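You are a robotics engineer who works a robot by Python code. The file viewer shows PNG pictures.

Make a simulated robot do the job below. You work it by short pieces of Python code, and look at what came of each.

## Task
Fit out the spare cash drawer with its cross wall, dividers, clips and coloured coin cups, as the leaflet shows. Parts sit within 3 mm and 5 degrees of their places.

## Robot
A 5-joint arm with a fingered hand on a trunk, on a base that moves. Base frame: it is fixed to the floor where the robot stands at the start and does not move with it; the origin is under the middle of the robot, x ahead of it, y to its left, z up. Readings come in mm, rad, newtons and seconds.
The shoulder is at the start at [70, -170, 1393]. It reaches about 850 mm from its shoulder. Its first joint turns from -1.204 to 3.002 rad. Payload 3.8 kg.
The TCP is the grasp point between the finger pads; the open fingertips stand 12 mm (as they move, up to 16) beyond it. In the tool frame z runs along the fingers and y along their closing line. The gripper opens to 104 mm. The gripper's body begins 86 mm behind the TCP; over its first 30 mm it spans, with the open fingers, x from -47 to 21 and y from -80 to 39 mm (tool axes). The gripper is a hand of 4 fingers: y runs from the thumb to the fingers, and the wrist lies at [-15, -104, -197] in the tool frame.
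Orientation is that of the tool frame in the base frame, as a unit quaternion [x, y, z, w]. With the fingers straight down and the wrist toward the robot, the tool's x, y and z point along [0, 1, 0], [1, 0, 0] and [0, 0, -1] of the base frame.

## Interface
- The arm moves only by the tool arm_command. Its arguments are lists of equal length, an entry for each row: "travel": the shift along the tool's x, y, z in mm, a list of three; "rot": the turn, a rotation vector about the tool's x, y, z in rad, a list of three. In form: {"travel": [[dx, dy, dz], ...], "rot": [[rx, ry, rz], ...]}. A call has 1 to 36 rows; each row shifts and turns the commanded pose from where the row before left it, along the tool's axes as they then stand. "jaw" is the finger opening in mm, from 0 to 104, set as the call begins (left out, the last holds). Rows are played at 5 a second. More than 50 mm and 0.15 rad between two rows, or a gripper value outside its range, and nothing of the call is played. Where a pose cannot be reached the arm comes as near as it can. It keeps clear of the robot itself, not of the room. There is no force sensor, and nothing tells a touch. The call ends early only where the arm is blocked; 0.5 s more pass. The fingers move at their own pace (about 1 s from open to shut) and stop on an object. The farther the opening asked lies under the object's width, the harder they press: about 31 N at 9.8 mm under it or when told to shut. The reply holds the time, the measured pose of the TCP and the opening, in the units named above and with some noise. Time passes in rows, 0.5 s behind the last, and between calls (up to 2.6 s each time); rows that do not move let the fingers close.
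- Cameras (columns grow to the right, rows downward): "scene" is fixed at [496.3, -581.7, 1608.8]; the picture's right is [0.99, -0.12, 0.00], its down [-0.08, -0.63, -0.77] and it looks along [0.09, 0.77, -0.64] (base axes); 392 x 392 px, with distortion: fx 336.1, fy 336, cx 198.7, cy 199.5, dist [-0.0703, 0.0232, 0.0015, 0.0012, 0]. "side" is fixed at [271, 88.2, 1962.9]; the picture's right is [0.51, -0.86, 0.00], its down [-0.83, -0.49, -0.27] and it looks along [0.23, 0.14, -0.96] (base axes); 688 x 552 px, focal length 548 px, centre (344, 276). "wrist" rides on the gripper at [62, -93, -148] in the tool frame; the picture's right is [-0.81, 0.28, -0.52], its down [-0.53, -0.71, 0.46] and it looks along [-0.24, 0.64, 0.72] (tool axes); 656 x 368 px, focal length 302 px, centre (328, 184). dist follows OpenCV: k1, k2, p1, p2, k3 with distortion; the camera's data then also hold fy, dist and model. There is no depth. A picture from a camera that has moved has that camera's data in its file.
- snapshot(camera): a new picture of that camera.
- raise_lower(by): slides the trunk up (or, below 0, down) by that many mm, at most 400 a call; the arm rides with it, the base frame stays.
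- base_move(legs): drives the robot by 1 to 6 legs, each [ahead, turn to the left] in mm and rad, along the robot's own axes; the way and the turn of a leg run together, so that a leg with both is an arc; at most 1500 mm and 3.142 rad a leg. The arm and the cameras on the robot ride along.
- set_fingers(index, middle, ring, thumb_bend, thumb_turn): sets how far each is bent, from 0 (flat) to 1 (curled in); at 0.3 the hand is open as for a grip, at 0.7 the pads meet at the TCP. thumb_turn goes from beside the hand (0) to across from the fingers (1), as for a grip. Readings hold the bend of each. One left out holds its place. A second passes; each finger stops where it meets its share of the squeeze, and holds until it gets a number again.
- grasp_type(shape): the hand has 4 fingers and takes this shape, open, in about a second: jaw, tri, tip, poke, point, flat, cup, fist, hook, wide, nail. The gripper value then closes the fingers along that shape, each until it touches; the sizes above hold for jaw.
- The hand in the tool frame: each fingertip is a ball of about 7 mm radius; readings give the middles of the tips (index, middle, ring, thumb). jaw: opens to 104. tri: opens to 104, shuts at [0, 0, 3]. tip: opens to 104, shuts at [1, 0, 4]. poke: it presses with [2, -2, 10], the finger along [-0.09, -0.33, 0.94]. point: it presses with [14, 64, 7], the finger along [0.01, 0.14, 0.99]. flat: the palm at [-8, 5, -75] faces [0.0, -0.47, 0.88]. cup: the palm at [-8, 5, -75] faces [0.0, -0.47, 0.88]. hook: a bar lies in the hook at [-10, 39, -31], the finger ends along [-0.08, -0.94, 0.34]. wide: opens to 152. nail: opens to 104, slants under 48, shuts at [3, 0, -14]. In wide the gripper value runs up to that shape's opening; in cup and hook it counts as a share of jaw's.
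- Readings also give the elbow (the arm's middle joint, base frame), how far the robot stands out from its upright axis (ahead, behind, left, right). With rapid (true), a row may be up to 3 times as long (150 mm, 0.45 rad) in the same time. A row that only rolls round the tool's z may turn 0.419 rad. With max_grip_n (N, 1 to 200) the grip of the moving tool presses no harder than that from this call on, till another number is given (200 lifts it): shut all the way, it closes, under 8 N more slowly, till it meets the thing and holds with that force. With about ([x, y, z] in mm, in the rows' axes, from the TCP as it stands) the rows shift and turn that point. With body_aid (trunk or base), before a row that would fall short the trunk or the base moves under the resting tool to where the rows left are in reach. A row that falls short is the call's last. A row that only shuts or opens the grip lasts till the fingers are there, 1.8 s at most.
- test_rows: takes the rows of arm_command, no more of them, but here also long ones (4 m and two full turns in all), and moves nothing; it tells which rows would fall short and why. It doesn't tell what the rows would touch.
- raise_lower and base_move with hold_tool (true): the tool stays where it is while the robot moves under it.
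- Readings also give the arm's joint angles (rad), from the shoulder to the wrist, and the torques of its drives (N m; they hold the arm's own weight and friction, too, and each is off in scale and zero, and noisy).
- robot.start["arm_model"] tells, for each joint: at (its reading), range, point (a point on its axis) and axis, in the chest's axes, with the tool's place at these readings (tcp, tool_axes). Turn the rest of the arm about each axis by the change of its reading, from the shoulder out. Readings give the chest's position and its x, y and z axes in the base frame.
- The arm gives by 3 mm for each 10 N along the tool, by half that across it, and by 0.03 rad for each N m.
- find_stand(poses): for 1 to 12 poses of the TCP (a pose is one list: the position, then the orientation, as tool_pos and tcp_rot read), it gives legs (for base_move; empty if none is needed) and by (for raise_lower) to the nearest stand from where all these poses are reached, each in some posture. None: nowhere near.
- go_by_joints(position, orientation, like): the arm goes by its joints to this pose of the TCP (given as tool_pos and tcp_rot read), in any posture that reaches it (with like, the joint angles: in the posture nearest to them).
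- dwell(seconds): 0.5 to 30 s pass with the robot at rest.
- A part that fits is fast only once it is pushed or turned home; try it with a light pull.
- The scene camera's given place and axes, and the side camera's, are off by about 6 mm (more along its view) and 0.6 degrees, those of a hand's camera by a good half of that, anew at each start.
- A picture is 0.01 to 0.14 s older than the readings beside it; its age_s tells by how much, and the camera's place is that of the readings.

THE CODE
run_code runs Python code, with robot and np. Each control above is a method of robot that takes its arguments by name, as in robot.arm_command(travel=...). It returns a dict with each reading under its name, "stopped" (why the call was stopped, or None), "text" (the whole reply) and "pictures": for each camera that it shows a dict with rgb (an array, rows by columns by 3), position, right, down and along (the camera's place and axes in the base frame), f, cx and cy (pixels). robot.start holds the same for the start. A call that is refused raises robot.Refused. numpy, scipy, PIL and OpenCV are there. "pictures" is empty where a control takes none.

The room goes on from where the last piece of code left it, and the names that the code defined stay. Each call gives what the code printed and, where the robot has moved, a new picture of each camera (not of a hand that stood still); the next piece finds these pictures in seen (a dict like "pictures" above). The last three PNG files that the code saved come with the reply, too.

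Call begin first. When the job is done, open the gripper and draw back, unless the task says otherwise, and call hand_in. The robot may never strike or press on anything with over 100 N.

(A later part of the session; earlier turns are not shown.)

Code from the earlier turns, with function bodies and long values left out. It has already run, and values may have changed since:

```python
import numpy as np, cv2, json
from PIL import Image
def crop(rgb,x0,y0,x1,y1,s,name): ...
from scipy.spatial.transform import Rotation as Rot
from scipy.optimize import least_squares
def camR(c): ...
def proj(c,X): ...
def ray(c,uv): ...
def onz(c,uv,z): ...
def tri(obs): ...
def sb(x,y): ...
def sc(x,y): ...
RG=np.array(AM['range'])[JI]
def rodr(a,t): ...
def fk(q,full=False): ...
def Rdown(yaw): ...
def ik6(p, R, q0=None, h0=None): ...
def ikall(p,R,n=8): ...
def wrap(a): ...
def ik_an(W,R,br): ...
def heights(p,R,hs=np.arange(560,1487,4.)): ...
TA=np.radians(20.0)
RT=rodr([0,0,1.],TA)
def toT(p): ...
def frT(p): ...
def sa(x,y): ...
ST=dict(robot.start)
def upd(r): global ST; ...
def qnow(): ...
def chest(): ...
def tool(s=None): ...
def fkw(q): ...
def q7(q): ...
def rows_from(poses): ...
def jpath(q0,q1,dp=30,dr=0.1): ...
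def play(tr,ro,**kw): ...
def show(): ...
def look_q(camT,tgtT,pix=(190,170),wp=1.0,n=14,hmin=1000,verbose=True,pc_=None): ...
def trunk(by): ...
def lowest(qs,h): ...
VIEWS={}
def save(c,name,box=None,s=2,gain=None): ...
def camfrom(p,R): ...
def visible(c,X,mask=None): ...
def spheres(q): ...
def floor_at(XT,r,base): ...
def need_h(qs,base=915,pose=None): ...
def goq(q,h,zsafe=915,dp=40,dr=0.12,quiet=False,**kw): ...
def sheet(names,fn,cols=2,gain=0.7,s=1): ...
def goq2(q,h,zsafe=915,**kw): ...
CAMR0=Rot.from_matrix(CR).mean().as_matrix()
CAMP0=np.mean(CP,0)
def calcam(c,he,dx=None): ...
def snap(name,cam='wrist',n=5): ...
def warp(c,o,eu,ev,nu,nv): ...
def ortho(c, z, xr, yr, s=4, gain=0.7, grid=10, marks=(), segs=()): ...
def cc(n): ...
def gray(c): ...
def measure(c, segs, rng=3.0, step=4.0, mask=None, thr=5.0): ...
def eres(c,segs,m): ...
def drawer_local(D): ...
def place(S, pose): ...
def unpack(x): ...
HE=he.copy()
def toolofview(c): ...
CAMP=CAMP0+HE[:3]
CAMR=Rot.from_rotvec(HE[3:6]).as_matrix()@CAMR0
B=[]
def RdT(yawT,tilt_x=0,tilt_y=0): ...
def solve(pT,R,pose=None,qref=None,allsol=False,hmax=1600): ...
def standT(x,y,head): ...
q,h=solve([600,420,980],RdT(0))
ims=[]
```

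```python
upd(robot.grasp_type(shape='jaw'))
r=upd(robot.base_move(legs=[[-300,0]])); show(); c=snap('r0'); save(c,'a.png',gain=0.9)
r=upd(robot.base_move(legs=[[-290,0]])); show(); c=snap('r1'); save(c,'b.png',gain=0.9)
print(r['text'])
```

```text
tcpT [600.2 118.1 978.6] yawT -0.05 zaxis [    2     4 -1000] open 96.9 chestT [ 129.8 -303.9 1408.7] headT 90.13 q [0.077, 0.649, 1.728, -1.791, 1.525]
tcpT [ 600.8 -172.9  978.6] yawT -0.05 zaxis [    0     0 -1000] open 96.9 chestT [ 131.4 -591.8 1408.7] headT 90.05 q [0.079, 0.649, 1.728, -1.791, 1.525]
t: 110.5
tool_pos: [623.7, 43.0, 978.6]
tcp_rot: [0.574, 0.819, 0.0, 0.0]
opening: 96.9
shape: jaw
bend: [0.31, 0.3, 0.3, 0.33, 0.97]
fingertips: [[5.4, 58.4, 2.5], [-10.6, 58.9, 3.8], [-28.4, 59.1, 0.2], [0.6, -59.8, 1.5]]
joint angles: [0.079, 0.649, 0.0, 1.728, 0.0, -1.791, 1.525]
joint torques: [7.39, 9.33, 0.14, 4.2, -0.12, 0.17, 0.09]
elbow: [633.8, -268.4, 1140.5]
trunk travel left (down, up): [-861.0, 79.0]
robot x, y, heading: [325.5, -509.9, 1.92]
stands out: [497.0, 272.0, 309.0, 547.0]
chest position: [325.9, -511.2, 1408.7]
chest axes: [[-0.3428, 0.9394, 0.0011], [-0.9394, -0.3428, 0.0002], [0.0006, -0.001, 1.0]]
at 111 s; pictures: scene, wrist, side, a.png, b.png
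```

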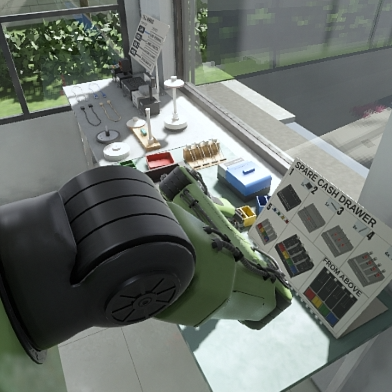

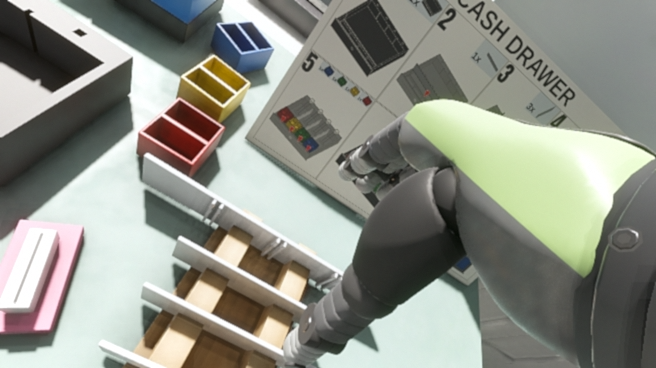

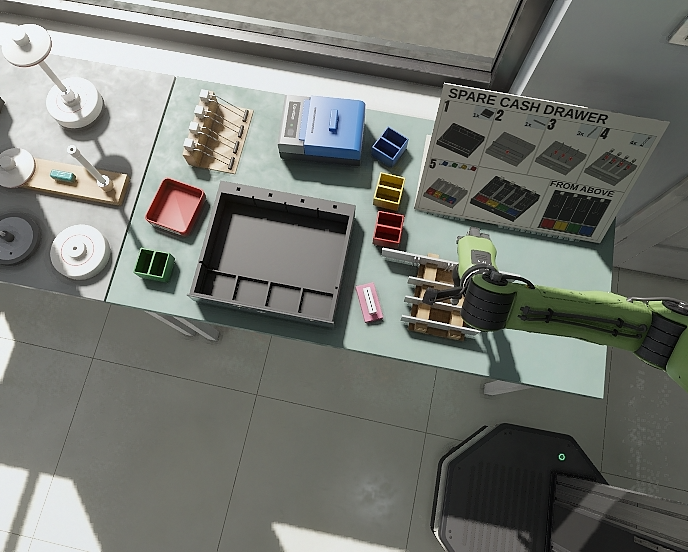

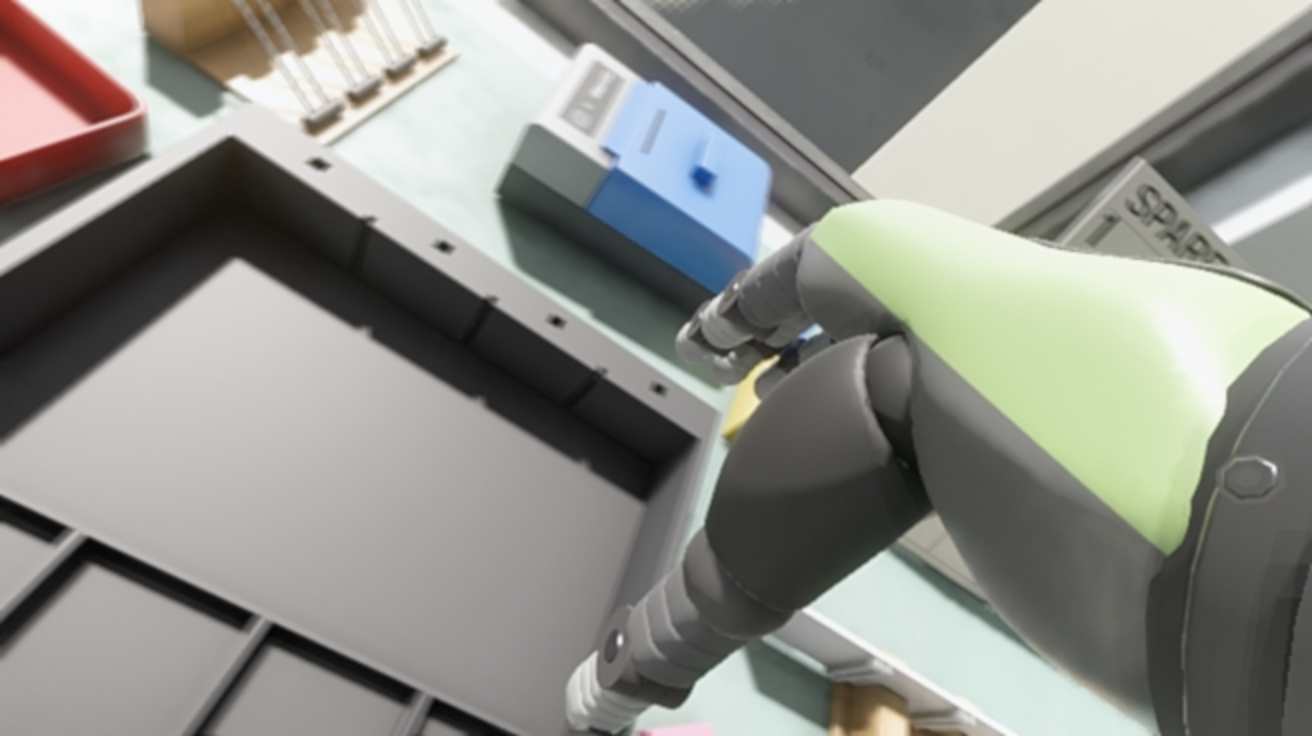

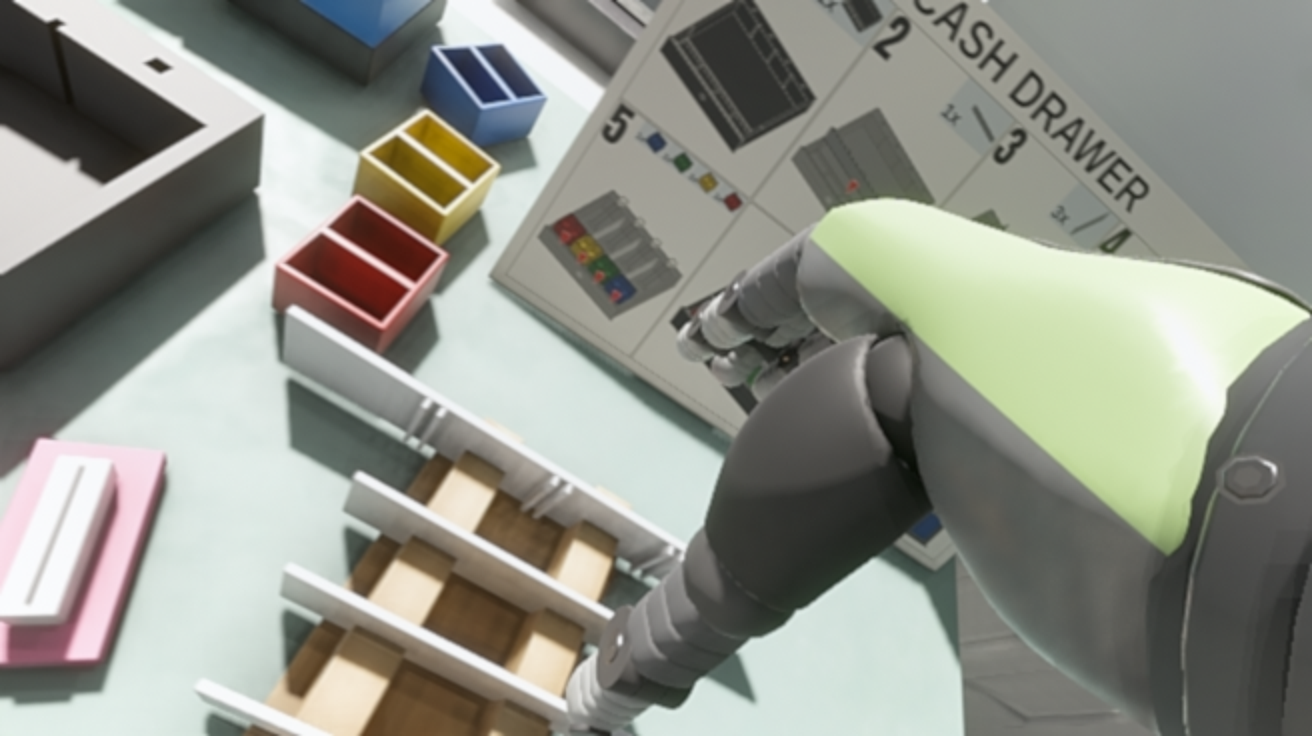

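```python
Lq=[]
for cam,tg,px in [([610,-200,1100],[840,-200,910],(180,170)),([610,-400,1100],[840,-400,910],(180,170))]:
    Lq.append(look_q(cam,tg,px,n=10)); print('  need',need_h([Lq[-1][0]],885))
def leafwarp(c,s=3.2):
    o=np.array([935,-76,1066.]); ev=np.array([783,-76,800.])-o; Lh=np.linalg.norm(ev); ev/=Lh
    return warp(c,o,np.array([0,-1/s,0]),ev/s,int(425*s),int(Lh*s))
for i,fn in [(0,'a.png'),(1,'b.png')]:
    goq2(*Lq[i],zsafe=885); upd(robot.dwell(seconds=0.5)); c=snap('l%d'%i); im=leafwarp(cc('l%d'%i)); save(im.clip(0,255),fn,s=1,gain=0.75)
```

```text
q [-0.27, 1.02, 1.72, -1.71, 1.57] h 1414 cam [ 610.  -199.8 1100.1] tcp [ 750.4 -287.1 1021.9] z [0.37, -0.25, -0.9] minz 992 cost 4
  need 1334.4166524018824
q [-0.9, 1.33, 1.77, -1.3, 0.93] h 1487 cam [ 609.6 -399.5 1099. ] tcp [ 790.  -395.4 1069.8] z [0.73, -0.51, -0.45] minz 1047 cost 12
  need 1413.83721253585
tcpT [ 749.3 -286.7 1022.1] yawT 6.32 zaxis [ 367 -253 -895] open 96.9 chestT [ 131.3 -592.2 1412.2] headT 90.05 q [-0.267, 1.025, 1.721, -1.723, 1.562]
Traceback (most recent call last):
  File "code25", line 9, in <module>
    goq2(*Lq[i],zsafe=885); upd(robot.dwell(seconds=0.5)); c=snap('l%d'%i); im=leafwarp(cc('l%d'%i)); save(im.clip(0,255),fn,s=1,gain=0.75)
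    ~~~~^^^^^^^^^^^^^^^^^^
  File "code16", line 5, in goq2
    if need_h(lin(qc,q),zsafe)<top-2: return goq(q,h,zsafe,**kw)
                                             ~~~^^^^^^^^^^^^^^^^
  File "code14", line 26, in goq
    if hm>top+1.0: raise ValueError('path too low %.0f %.0f'%(hm,top))
                   ^^^^^^^^^^^^^^^^^^^^^^^^^^^^^^^^^^^^^^^^^^^^^^^^^^^
ValueError: path too low 1487 1485
at 117 s; pictures: scene, wrist, side, a.png
```

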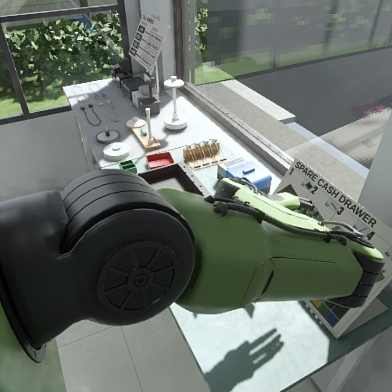

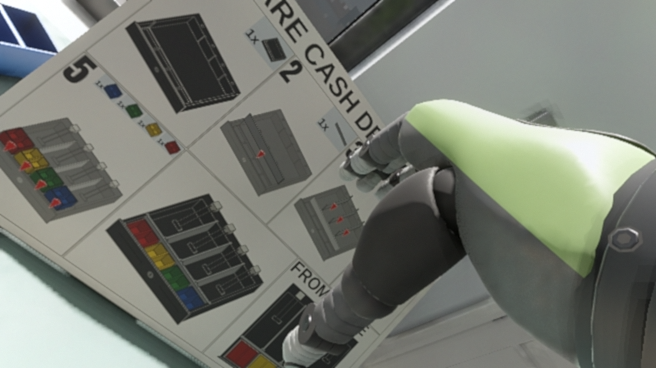

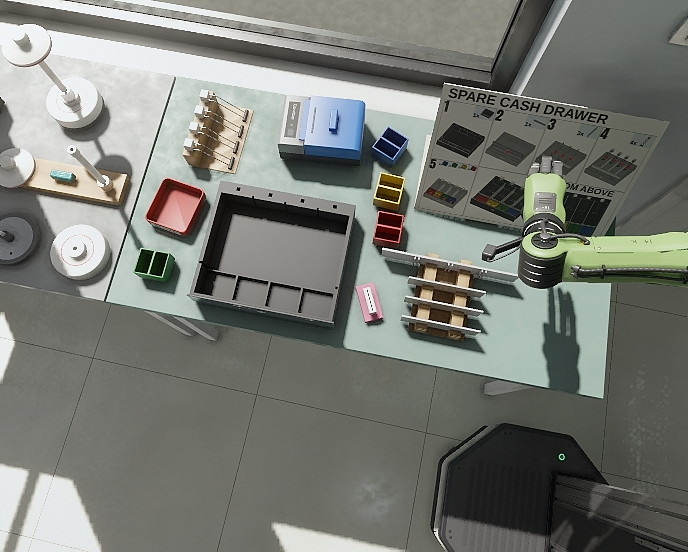

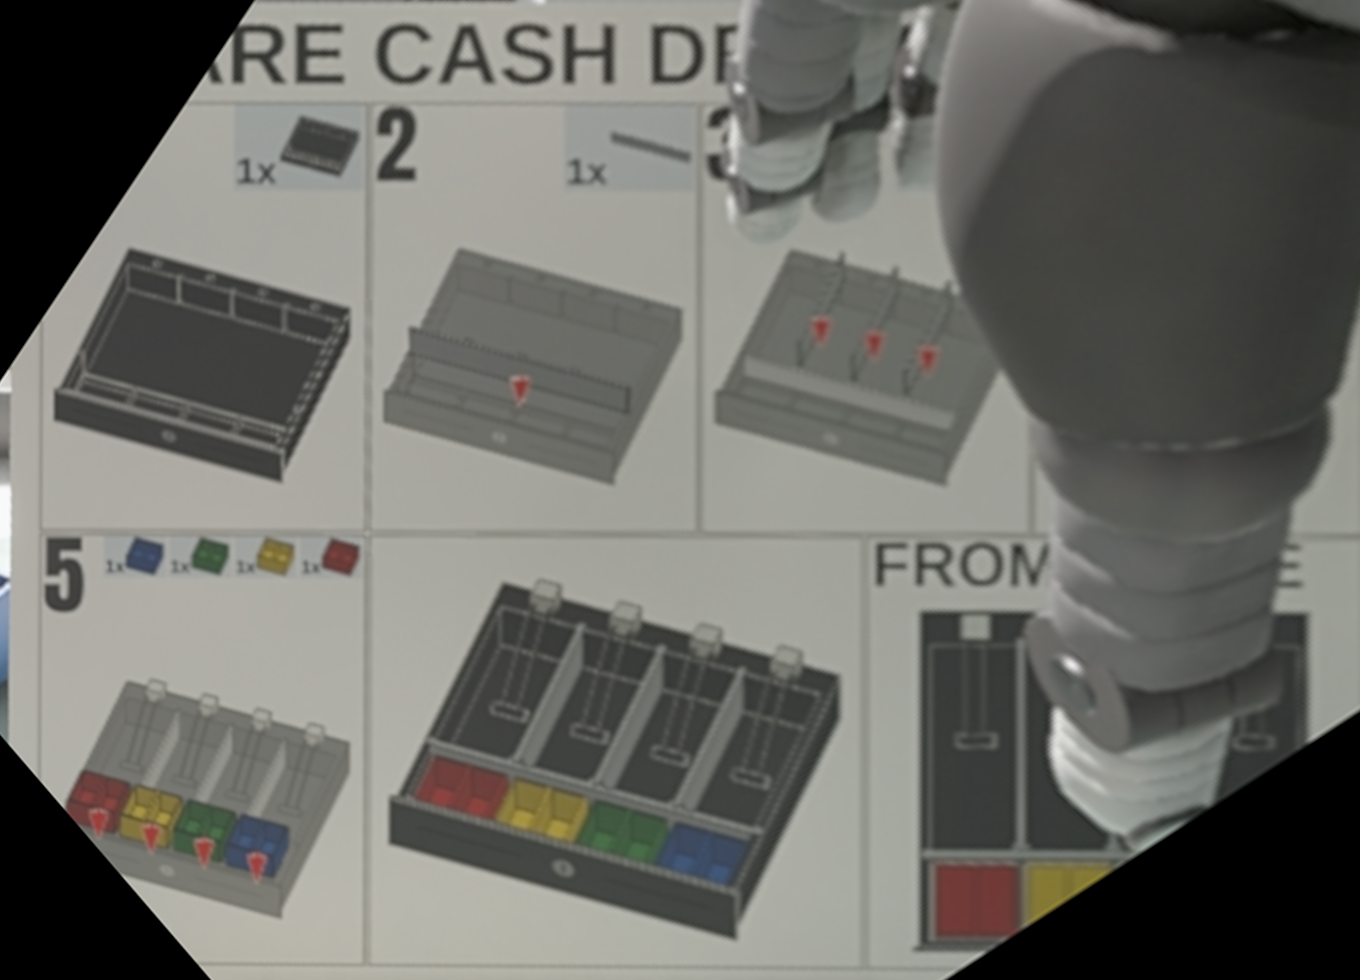

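```python
goq2(Lq[1][0],1470,zsafe=885); upd(robot.dwell(seconds=0.5)); c=snap('l1'); im=leafwarp(cc('l1')); save(im.clip(0,255),'a.png',(680,0,1360,975),s=1.2,gain=0.75)
Rq=[]
for cam,tg,px in [([600,-170,1090],[610,-170,840],(200,170)),([500,-200,1030],[630,-170,840],(200,170)),([600,-380,1030],[620,-200,840],(200,170))]:
    Rq.append(look_q(cam,tg,px,n=10)); print('  need',need_h([Rq[-1][0]],880))
```

```text
tcpT [ 792.  -396.7 1051.7] yawT 61.96 zaxis [ 732 -503 -459] open 96.9 chestT [ 132.1 -590.3 1471.7] headT 90.05 q [-0.906, 1.326, 1.761, -1.283, 0.934]
q [-1.09, 2.27, 1.43, 0.45, 0.61] h 1304 cam [ 634.3 -202.7 1080.1] tcp [598.1 -94.9 937. ] z [0.39, 0.32, -0.86] minz 902 cost 57
  need 1285.919094240051
q [-0.18, 0.77, 1.77, -1.54, 1.03] h 1387 cam [ 500.2 -200.4 1030.1] tcp [ 642.1 -241.2  922.3] z [0.22, -0.29, -0.93] minz 911 cost 8
  need 1358.562645158864
q [-0.59, 1.01, 1.38, 0.0, 0.65] h 1462 cam [ 600.1 -378.8 1030.7] tcp [ 690.2 -249.1  938.6] z [0.33, 0.23, -0.92] minz 919 cost 12
  need 1425.9625856706384
at 125 s; pictures: scene, wrist, side, a.png
```

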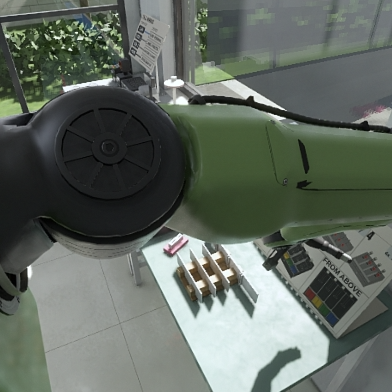

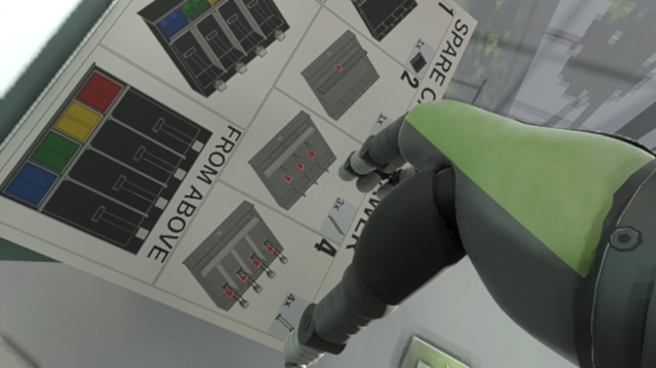

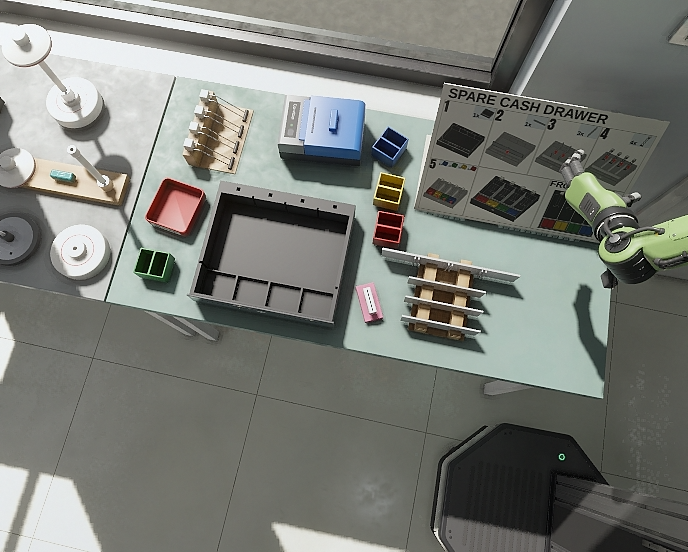

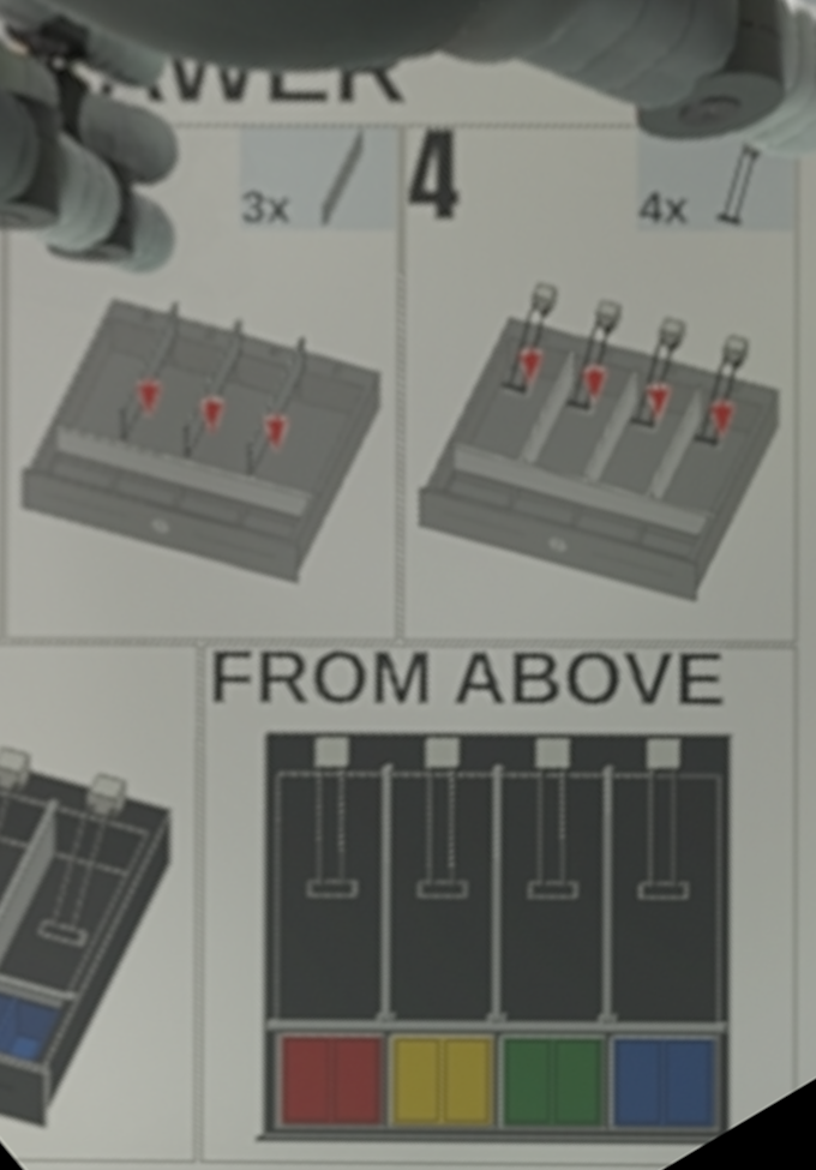

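```python
for i,fn in [(2,'c.png'),(0,'a.png'),(1,'b.png')]:
    goq2(*Rq[i],zsafe=885); upd(robot.dwell(seconds=0.5)); c=snap('r%d'%(i+2)); save(c,fn,(0,0,460,368),2.6,1.2)
```

```text
tcpT [ 691.3 -249.1  938.6] yawT 100.45 zaxis [ 334  226 -915] open 96.9 chestT [ 132.8 -591.  1462.3] headT 90.05 q [-0.583, 1.0, 1.379, 0.0, 0.635]
tcpT [599.8 -93.4 936.8] yawT 178.74 zaxis [ 389  313 -867] open 96.9 chestT [ 131.  -591.5 1303.4] headT 90.05 q [-1.087, 2.272, 1.419, 0.469, 0.616]
tcpT [ 642.3 -242.   921.2] yawT 33.85 zaxis [ 224 -291 -930] open 96.9 chestT [ 133.1 -592.2 1387.1] headT 90.05 q [-0.187, 0.775, 1.765, -1.527, 1.03]
at 149 s; pictures: scene, wrist, side, c.png, a.png, b.png
```

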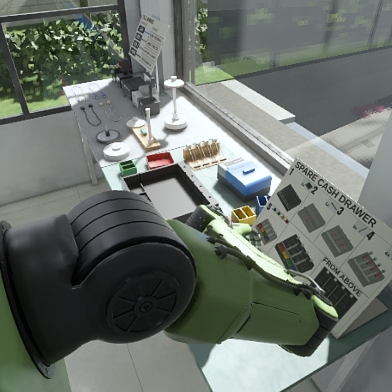

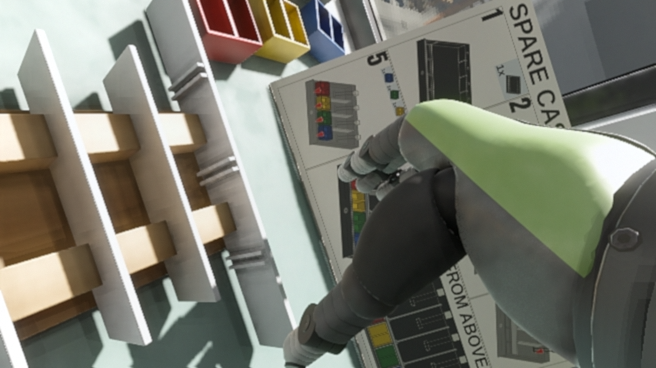

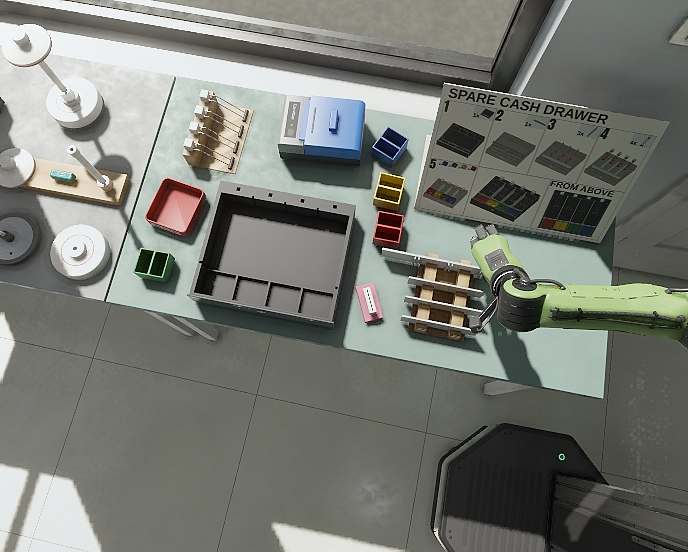

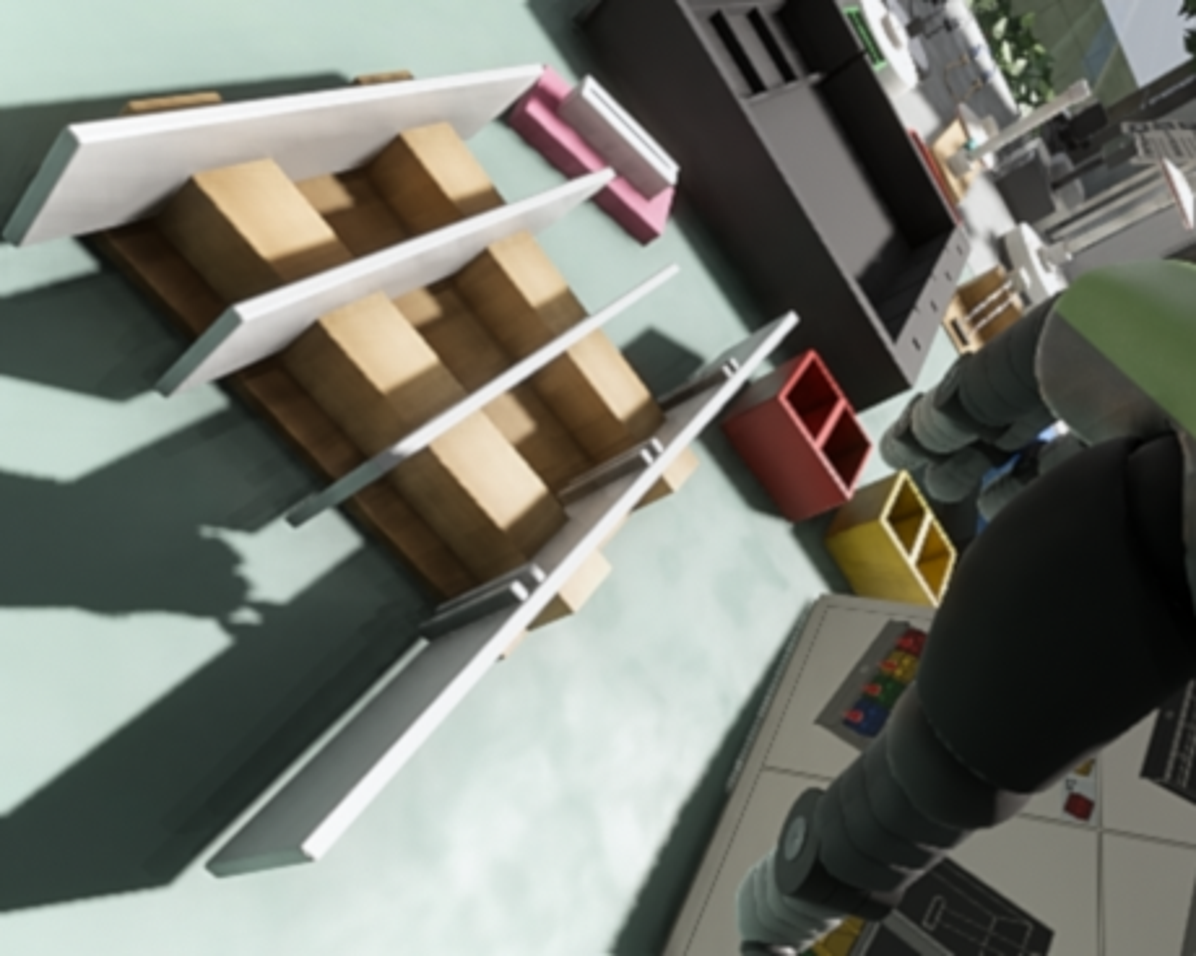

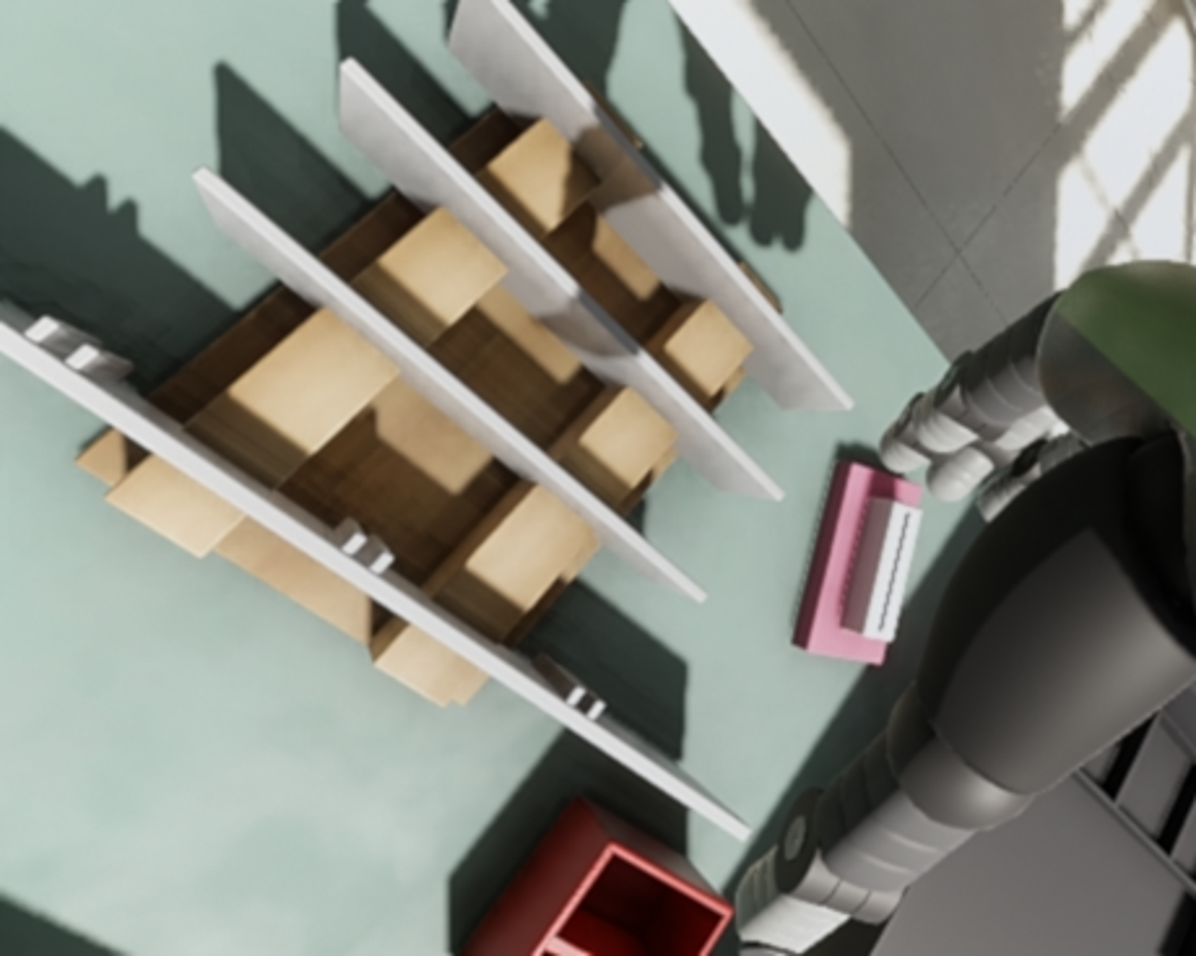

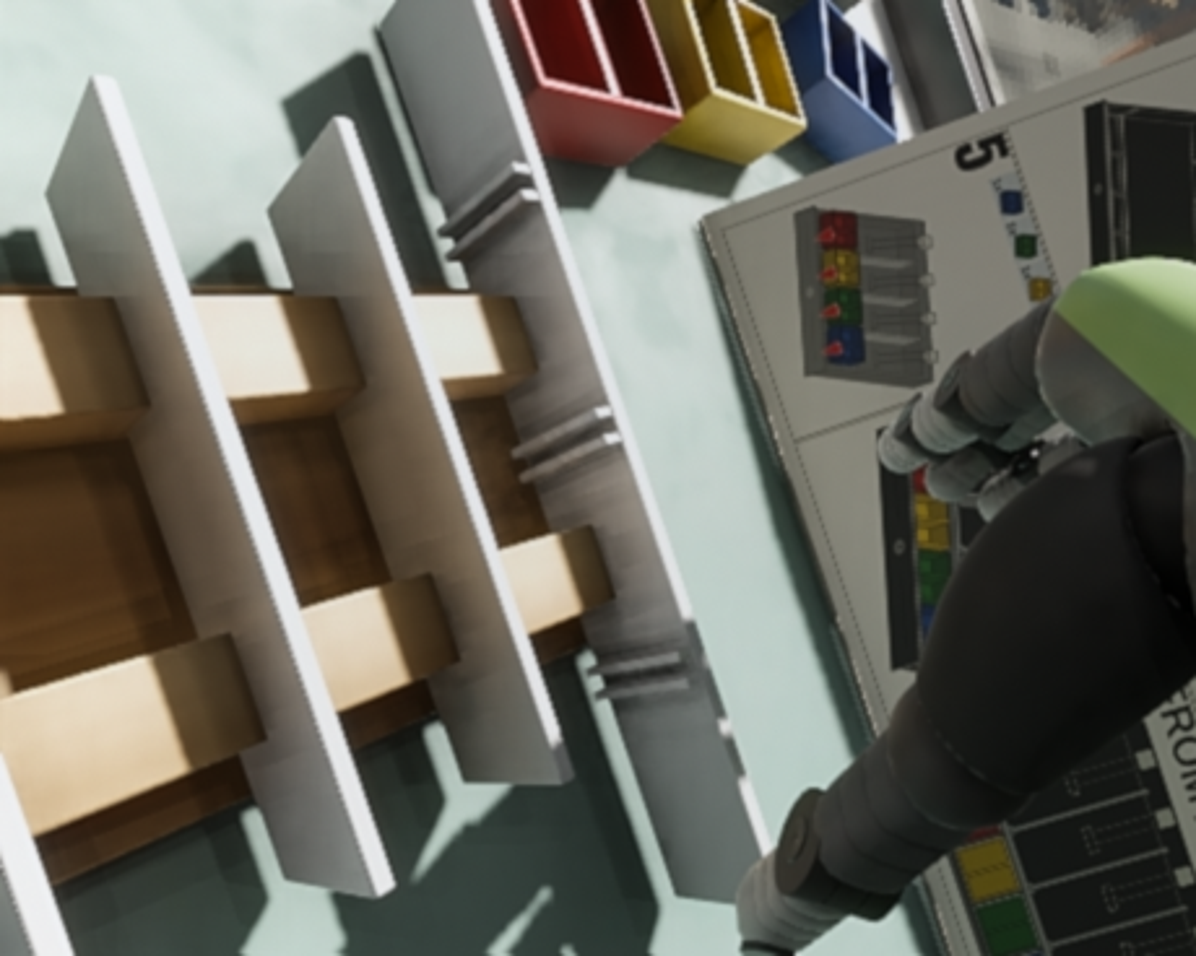

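```python
def T2(*a,s=2.6): 
    X,r=tri([(cc(n),np.array(uv)/(2 if n=='r1' else s)) for n,uv in a]); return toT(X),np.abs(r).max()
print('cw TL',T2(('r4',(793,317)),('r2',(747,833)),('r1',(291,309))))
print('cw BR',T2(('r4',(208,866)),('r3',(677,893))))
print('cw BL',T2(('r1',(285,365)),('r3',(380,28))))
print('d1 TL',T2(('r4',(677,269)),('r2',(703,597)),('r3',(340,120)))); print('d1 TR',T2(('r4',(388,457)),('r2',(200,172)),('r3',(565,779))))
print('d2 TL',T2(('r4',(611,173)),('r2',(781,496)),('r3',(103,79)))); print('d2 TR',T2(('r4',(237,312)),('r2',(347,63)),('r3',(385,891))))
print('d2 BR',T2(('r4',(160,388)),('r3',(287,878))))
print('d3 TL',T2(('r4',(543,69)),('r2',(850,405))))
print('cw TR',toT(onz(cc('r4'),np.array((313,855))/2.6,851)),'d3 TR',toT(onz(cc('r4'),np.array((74,132))/2.6,853)))
for nm,a,b in [('rib mid L',(383,562),(603,412)),('rib mid R',(352,543),(613,438))]: print(nm,T2(('r2',a),('r3',b)))
print('block top',T2(('r2',(312,455)),('r3',(525,637))))
```

```text
cw TL (array([656.4, -26.7, 854.7]), np.float64(0.5))
cw BR (array([ 649.9, -317.7,  810.4]), np.float64(0.3))
cw BL (array([654.1, -29.6, 808.8]), np.float64(0.8))
d1 TL (array([605.8, -91.7, 854.4]), np.float64(1.1))
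d1 TR (array([ 602.2, -252.1,  856.9]), np.float64(2.4))
d2 TL (array([563.8, -91.1, 854.7]), np.float64(1.0))
d2 TR (array([ 560.8, -252.5,  855. ]), np.float64(1.3))
d2 BR (array([ 559.6, -251.1,  811.4]), np.float64(0.9))
d3 TL (array([523.1, -91.3, 856.6]), np.float64(0.1))
cw TR [ 653.6 -318.2  851. ] d3 TR [ 517.6 -249.9  853. ]
rib mid L (array([ 648.6, -169.3,  854.8]), np.float64(0.8))
rib mid R (array([ 648.9, -177.3,  854.7]), np.float64(0.4))
block top (array([ 635.4, -209.8,  807.5]), np.float64(17.8))
at 149 s; pictures: none, as the robot has not moved
```

```python
def box_edges(L,T,H,inset=2.0):
    # local: x along length, y thickness, z up; origin top centre. returns segs and the two face normals of each
    S=[];N=[];K=[]
    for sy in (1,-1):
        for z,nz in ((0,1),(-H,-1)):
            S.append([(-L/2+inset,sy*T/2,z),(L/2-inset,sy*T/2,z)]); N.append([(0,sy,0),(0,0,nz)]); K.append('top' if nz>0 else 'bot')
        for sx in (1,-1):
            S.append([(sx*L/2,sy*T/2,-inset),(sx*L/2,sy*T/2,-H+inset)]); N.append([(0,sy,0),(sx,0,0)]); K.append('end')
    for sx in (1,-1):
        S.append([(sx*L/2,-T/2+1,0),(sx*L/2,T/2-1,0)]); N.append([(sx,0,0),(0,0,1)]); K.append('tend')
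    return np.array(S,float),np.array(N,float),np.array(K)
def facing(c,S,N):
    v=c['position']-S.mean(1); v/=np.linalg.norm(v,axis=1)[:,None]; return (N*v[:,None]).sum(-1)
def plate_world(x,dim):
    R=RT@Rot.from_euler('ZYX',x[3:6]).as_matrix(); S,N,K=box_edges(*dim); return S@R.T+frT(x[:3]),N@R.T,K
def rob(r,s=0.4): r=r/s; return np.sign(r)*np.sqrt(2*np.log1p(r*r/2))*0.6
def draw(c,segs,s=2,box=None,gain=1.0,ms=None,col=(255,0,0)):
    a=(255*(np.asarray(c['rgb'],np.float32).clip(0,255)/255)**gain).astype(np.uint8); box=box or (0,0,a.shape[1],a.shape[0])
    im=np.ascontiguousarray(cv2.resize(a[box[1]:box[3],box[0]:box[2]],None,fx=s,fy=s,interpolation=cv2.INTER_CUBIC))
    for A,Bb in segs:
        X=A+np.linspace(0,1,12)[:,None]*(Bb-A); ok=(X-c['position'])@c['along']>15
        uv=((proj(c,X[ok])-box[:2])*s-0.5)
        if len(uv)>1: cv2.polylines(im,[np.round(uv*16).astype(np.int32)],False,col,1,cv2.LINE_AA,4)
    if ms is not None:
        for m in ms: cv2.circle(im,tuple(np.round(((m[4:6]-box[:2])*s-.5)*16).astype(int).tolist()),20,(0,255,0),-1,cv2.LINE_AA,4)
    return im
vn=['r1','r2','r3','r4']
PL=np.array([[653.5,-172.5,855,np.radians(89.2),0,0],[604,-172,855,np.radians(89),0,0],[562.3,-171.8,855,np.radians(89),0,0],[521,-171.5,855,np.radians(89),0,0]])
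x=np.r_[PL[:,[0,1,2,3,5]].ravel(),292,4,45,162,3.5,45,np.zeros(6*len(vn))]
def un(x):
    pl=np.insert(x[:20].reshape(4,5),4,0,axis=1); return pl,[x[20:23]]+[x[23:26]]*3,x[26:].reshape(-1,6)
def allsegs(pl,dims):
    o=[plate_world(p,d) for p,d in zip(pl,dims)]; return [np.concatenate([k[j] for k in o]) for j in range(3)]
for rng in (3,2,1.5):
    pl,dims,dv=un(x); S,N,K=allsegs(pl,dims); Ms=[];Vs=[]
    for n,d in zip(vn,dv):
        c=calcam(VIEWS[n],HE,d); fc=facing(c,S,N); v=(fc.max(1)>0.1)&(K!='bot'); Vs.append(v); Ms.append(measure(c,S[v],rng,step=5))
    def f(x):
        pl,dims,dv=un(x); S,N,K=allsegs(pl,dims)
        r=np.concatenate([eres(calcam(VIEWS[n],HE,d),S[v],m) for n,d,m,v in zip(vn,dv,Ms,Vs)])
        return np.r_[rob(r),(dv[:,:3]/0.4).ravel(),(dv[:,3:]/0.001).ravel(),(x[22]-45)/.5,(x[25]-45)/.5]
    x=least_squares(f,x,x_scale='jac',max_nfev=15).x
pl,dims,dv=un(x); np.set_printoptions(precision=2); print(pl[:,:3],np.degrees(pl[:,3:]),dims[:2],dv[:,:3],sep='\n'); PL=pl; DIMS=dims
S,N,K=allsegs(pl,dims)
for j,fn in ((2,'a.png'),(3,'b.png')):
    c=calcam(VIEWS[vn[j]],HE,dv[j]); Image.fromarray(draw(c,S[facing(c,S,N).max(1)>0.05],3,(0,0,330,368))).save(fn)
```

```text
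[[ 654.54 -172.28  854.22]
 [ 604.42 -172.69  854.51]
 [ 562.42 -171.76  854.55]
 [ 520.41 -170.43  854.22]]
[[88.98  0.    1.57]
 [88.94  0.    0.86]
 [88.93  0.   -0.69]
 [88.93  0.   -1.02]]
[array([293.57,   4.72,  45.  ]), array([162.01,   3.81,  45.  ])]
[[ 0.09  0.24 -0.  ]
 [ 0.3  -0.64  0.34]
 [-0.26  0.2   0.16]
 [-0.13  0.2  -0.51]]
at 149 s; pictures: a.png, b.png
```

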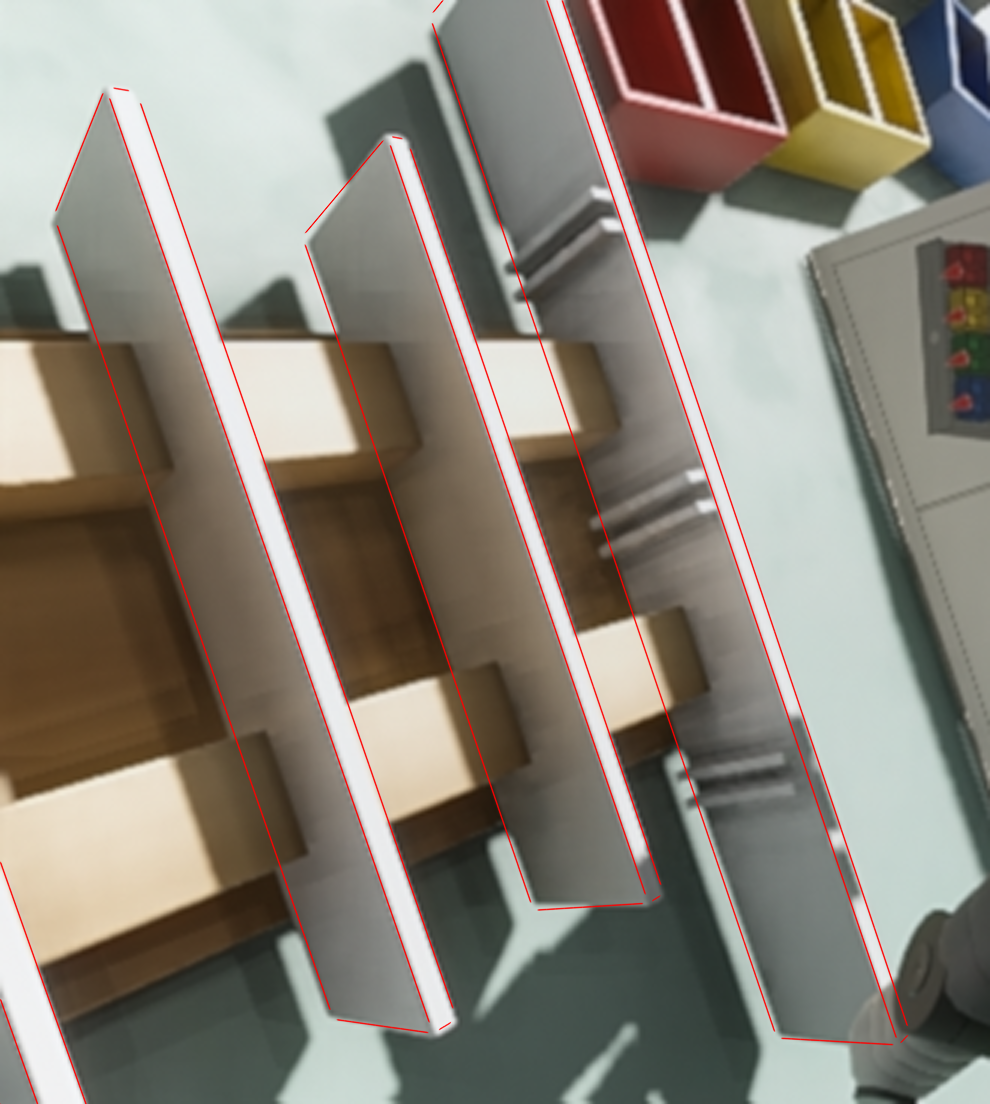

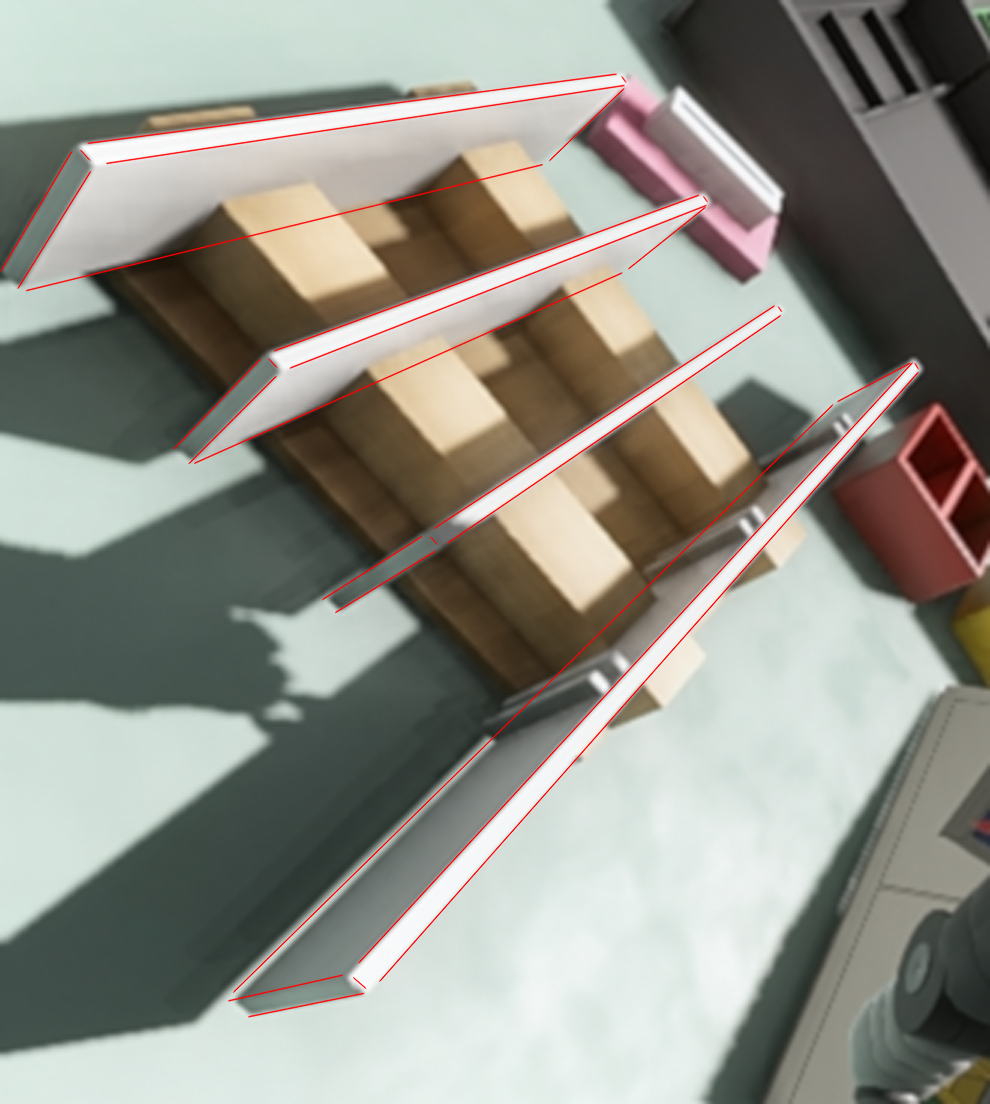

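```python
print('block',T2(('r2',(312,455)),('r4',(503,530))),T2(('r2',(400,375)),('r3',(328,610))),T2(('r2',(527,612)),('r4',(623,425))))
def pose_est(n=1):
    # tool pose from readings, camera data and joint model
    c=snap('tmp',n=1); return toolofview(c)
def fine(dp=(0,0,0),dr=(0,0,0),about=(0,0,0),soft=None,quiet=True,step=10,**kw):
    # world (T frame) shift of the tool point 'about' and turn dr (rad, T axes)
    q0=qnow(); pc,Rc=chest(); p,R=fk(q0); about=np.array(about,float)
    dpl=Rc.T@frT(dp); Rn=rodr(Rc.T@frT(dr)/max(np.linalg.norm(dr),1e-12),np.linalg.norm(dr))@R
    pn=p+R@about+dpl-Rn@about
    if soft is None:
        q,h,e=ik6(pn,Rn,q0,0.); assert e<0.2,e
    else:
        def f(q):
            pp,RR=fk(q); er=Rot.from_matrix(Rn.T@RR).as_rotvec()
            return np.r_[(pp+RR@about-pn-Rn@about)*soft[:3],er*soft[3:]]
        s=least_squares(f,q0,bounds=(RG[:,0],RG[:,1])); q=s.x; h=0
        if not quiet: print('soft residual',f(q)/soft)
    assert np.abs(q-q0).max()<0.5
    if h>0.05: trunk(h)
    if np.abs(q-q0).max()>2e-5:
        tr,ro,qs=jpath(q0,q,step,0.04); play(tr,ro,**kw)
    if h<-0.05: trunk(h)
    if not quiet: print('trunk %.2f'%h); show()
def settle_to(pT,R,tol=0.6,n=3):
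    for i in range(n):
        p,Rm=pose_est(); dp=np.array(pT)-toT(p); dr=toT(Rot.from_matrix(R@Rm.T).as_rotvec())
        print('  err',dp,1000*dr)
        if np.abs(dp).max()<tol and np.abs(dr).max()<0.003 or i==n-1: break
        fine(dp,dr)
def grip(j,f=None,n=3):
    kw={} if f is None else dict(max_grip_n=f)
    r=upd(robot.arm_command(travel=[[0,0,0]]*n,rot=[[0,0,0]]*n,jaw=j,**kw)); print('opening',ST['opening'],ST['fingertips']); return r
u=np.array([np.cos(PL[0,3]),np.sin(PL[0,3]),0]); G=PL[0,:3]-18*u+[-0.3,0,0]; yawG=np.degrees(PL[0,3])-90; print(G,yawG)
grip(30,200)
q,h=solve([G[0],G[1],885],RdT(yawG)); goq2(q,h,zsafe=880); settle_to([G[0],G[1],885],RdT(yawG))
c=snap('g0'); S,N,K=allsegs(PL,DIMS); c=cc('g0'); Image.fromarray(draw(c,S[facing(c,S,N).max(1)>0.05],2)).save('a.png')
```

```text
block (array([ 640.8 , -196.63,  802.75]), np.float64(3.5)) (array([ 600.89, -195.56,  769.13]), np.float64(1.8)) (array([ 642.84, -118.  ,  805.72]), np.float64(3.2))
[ 653.91 -190.28  854.22] -1.021590046167205
opening 27.5 [[6.4, 21.1, 3.9], [-11.4, 21.2, 3.5], [-26.4, 23.0, 0.7], [0.2, -21.5, 2.7]]
tcpT [ 655.41 -188.64  886.2 ] yawT -1.29 zaxis [    0     0 -1000] open 27.6 chestT [ 132.08 -591.44 1399.4 ] headT 90.05 q [0.04, 0.646, 1.415, -1.461, 1.564]
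  err [-0.88 -1.5  -0.85] [-0.49 -0.5   3.42]
  err [ 2.15  0.62 -0.17] [-1.33 -0.71  3.49]
  err [-0.32  0.84  0.74] [0.69 0.21 3.92]
at 159 s; pictures: scene, wrist, side, a.png
```

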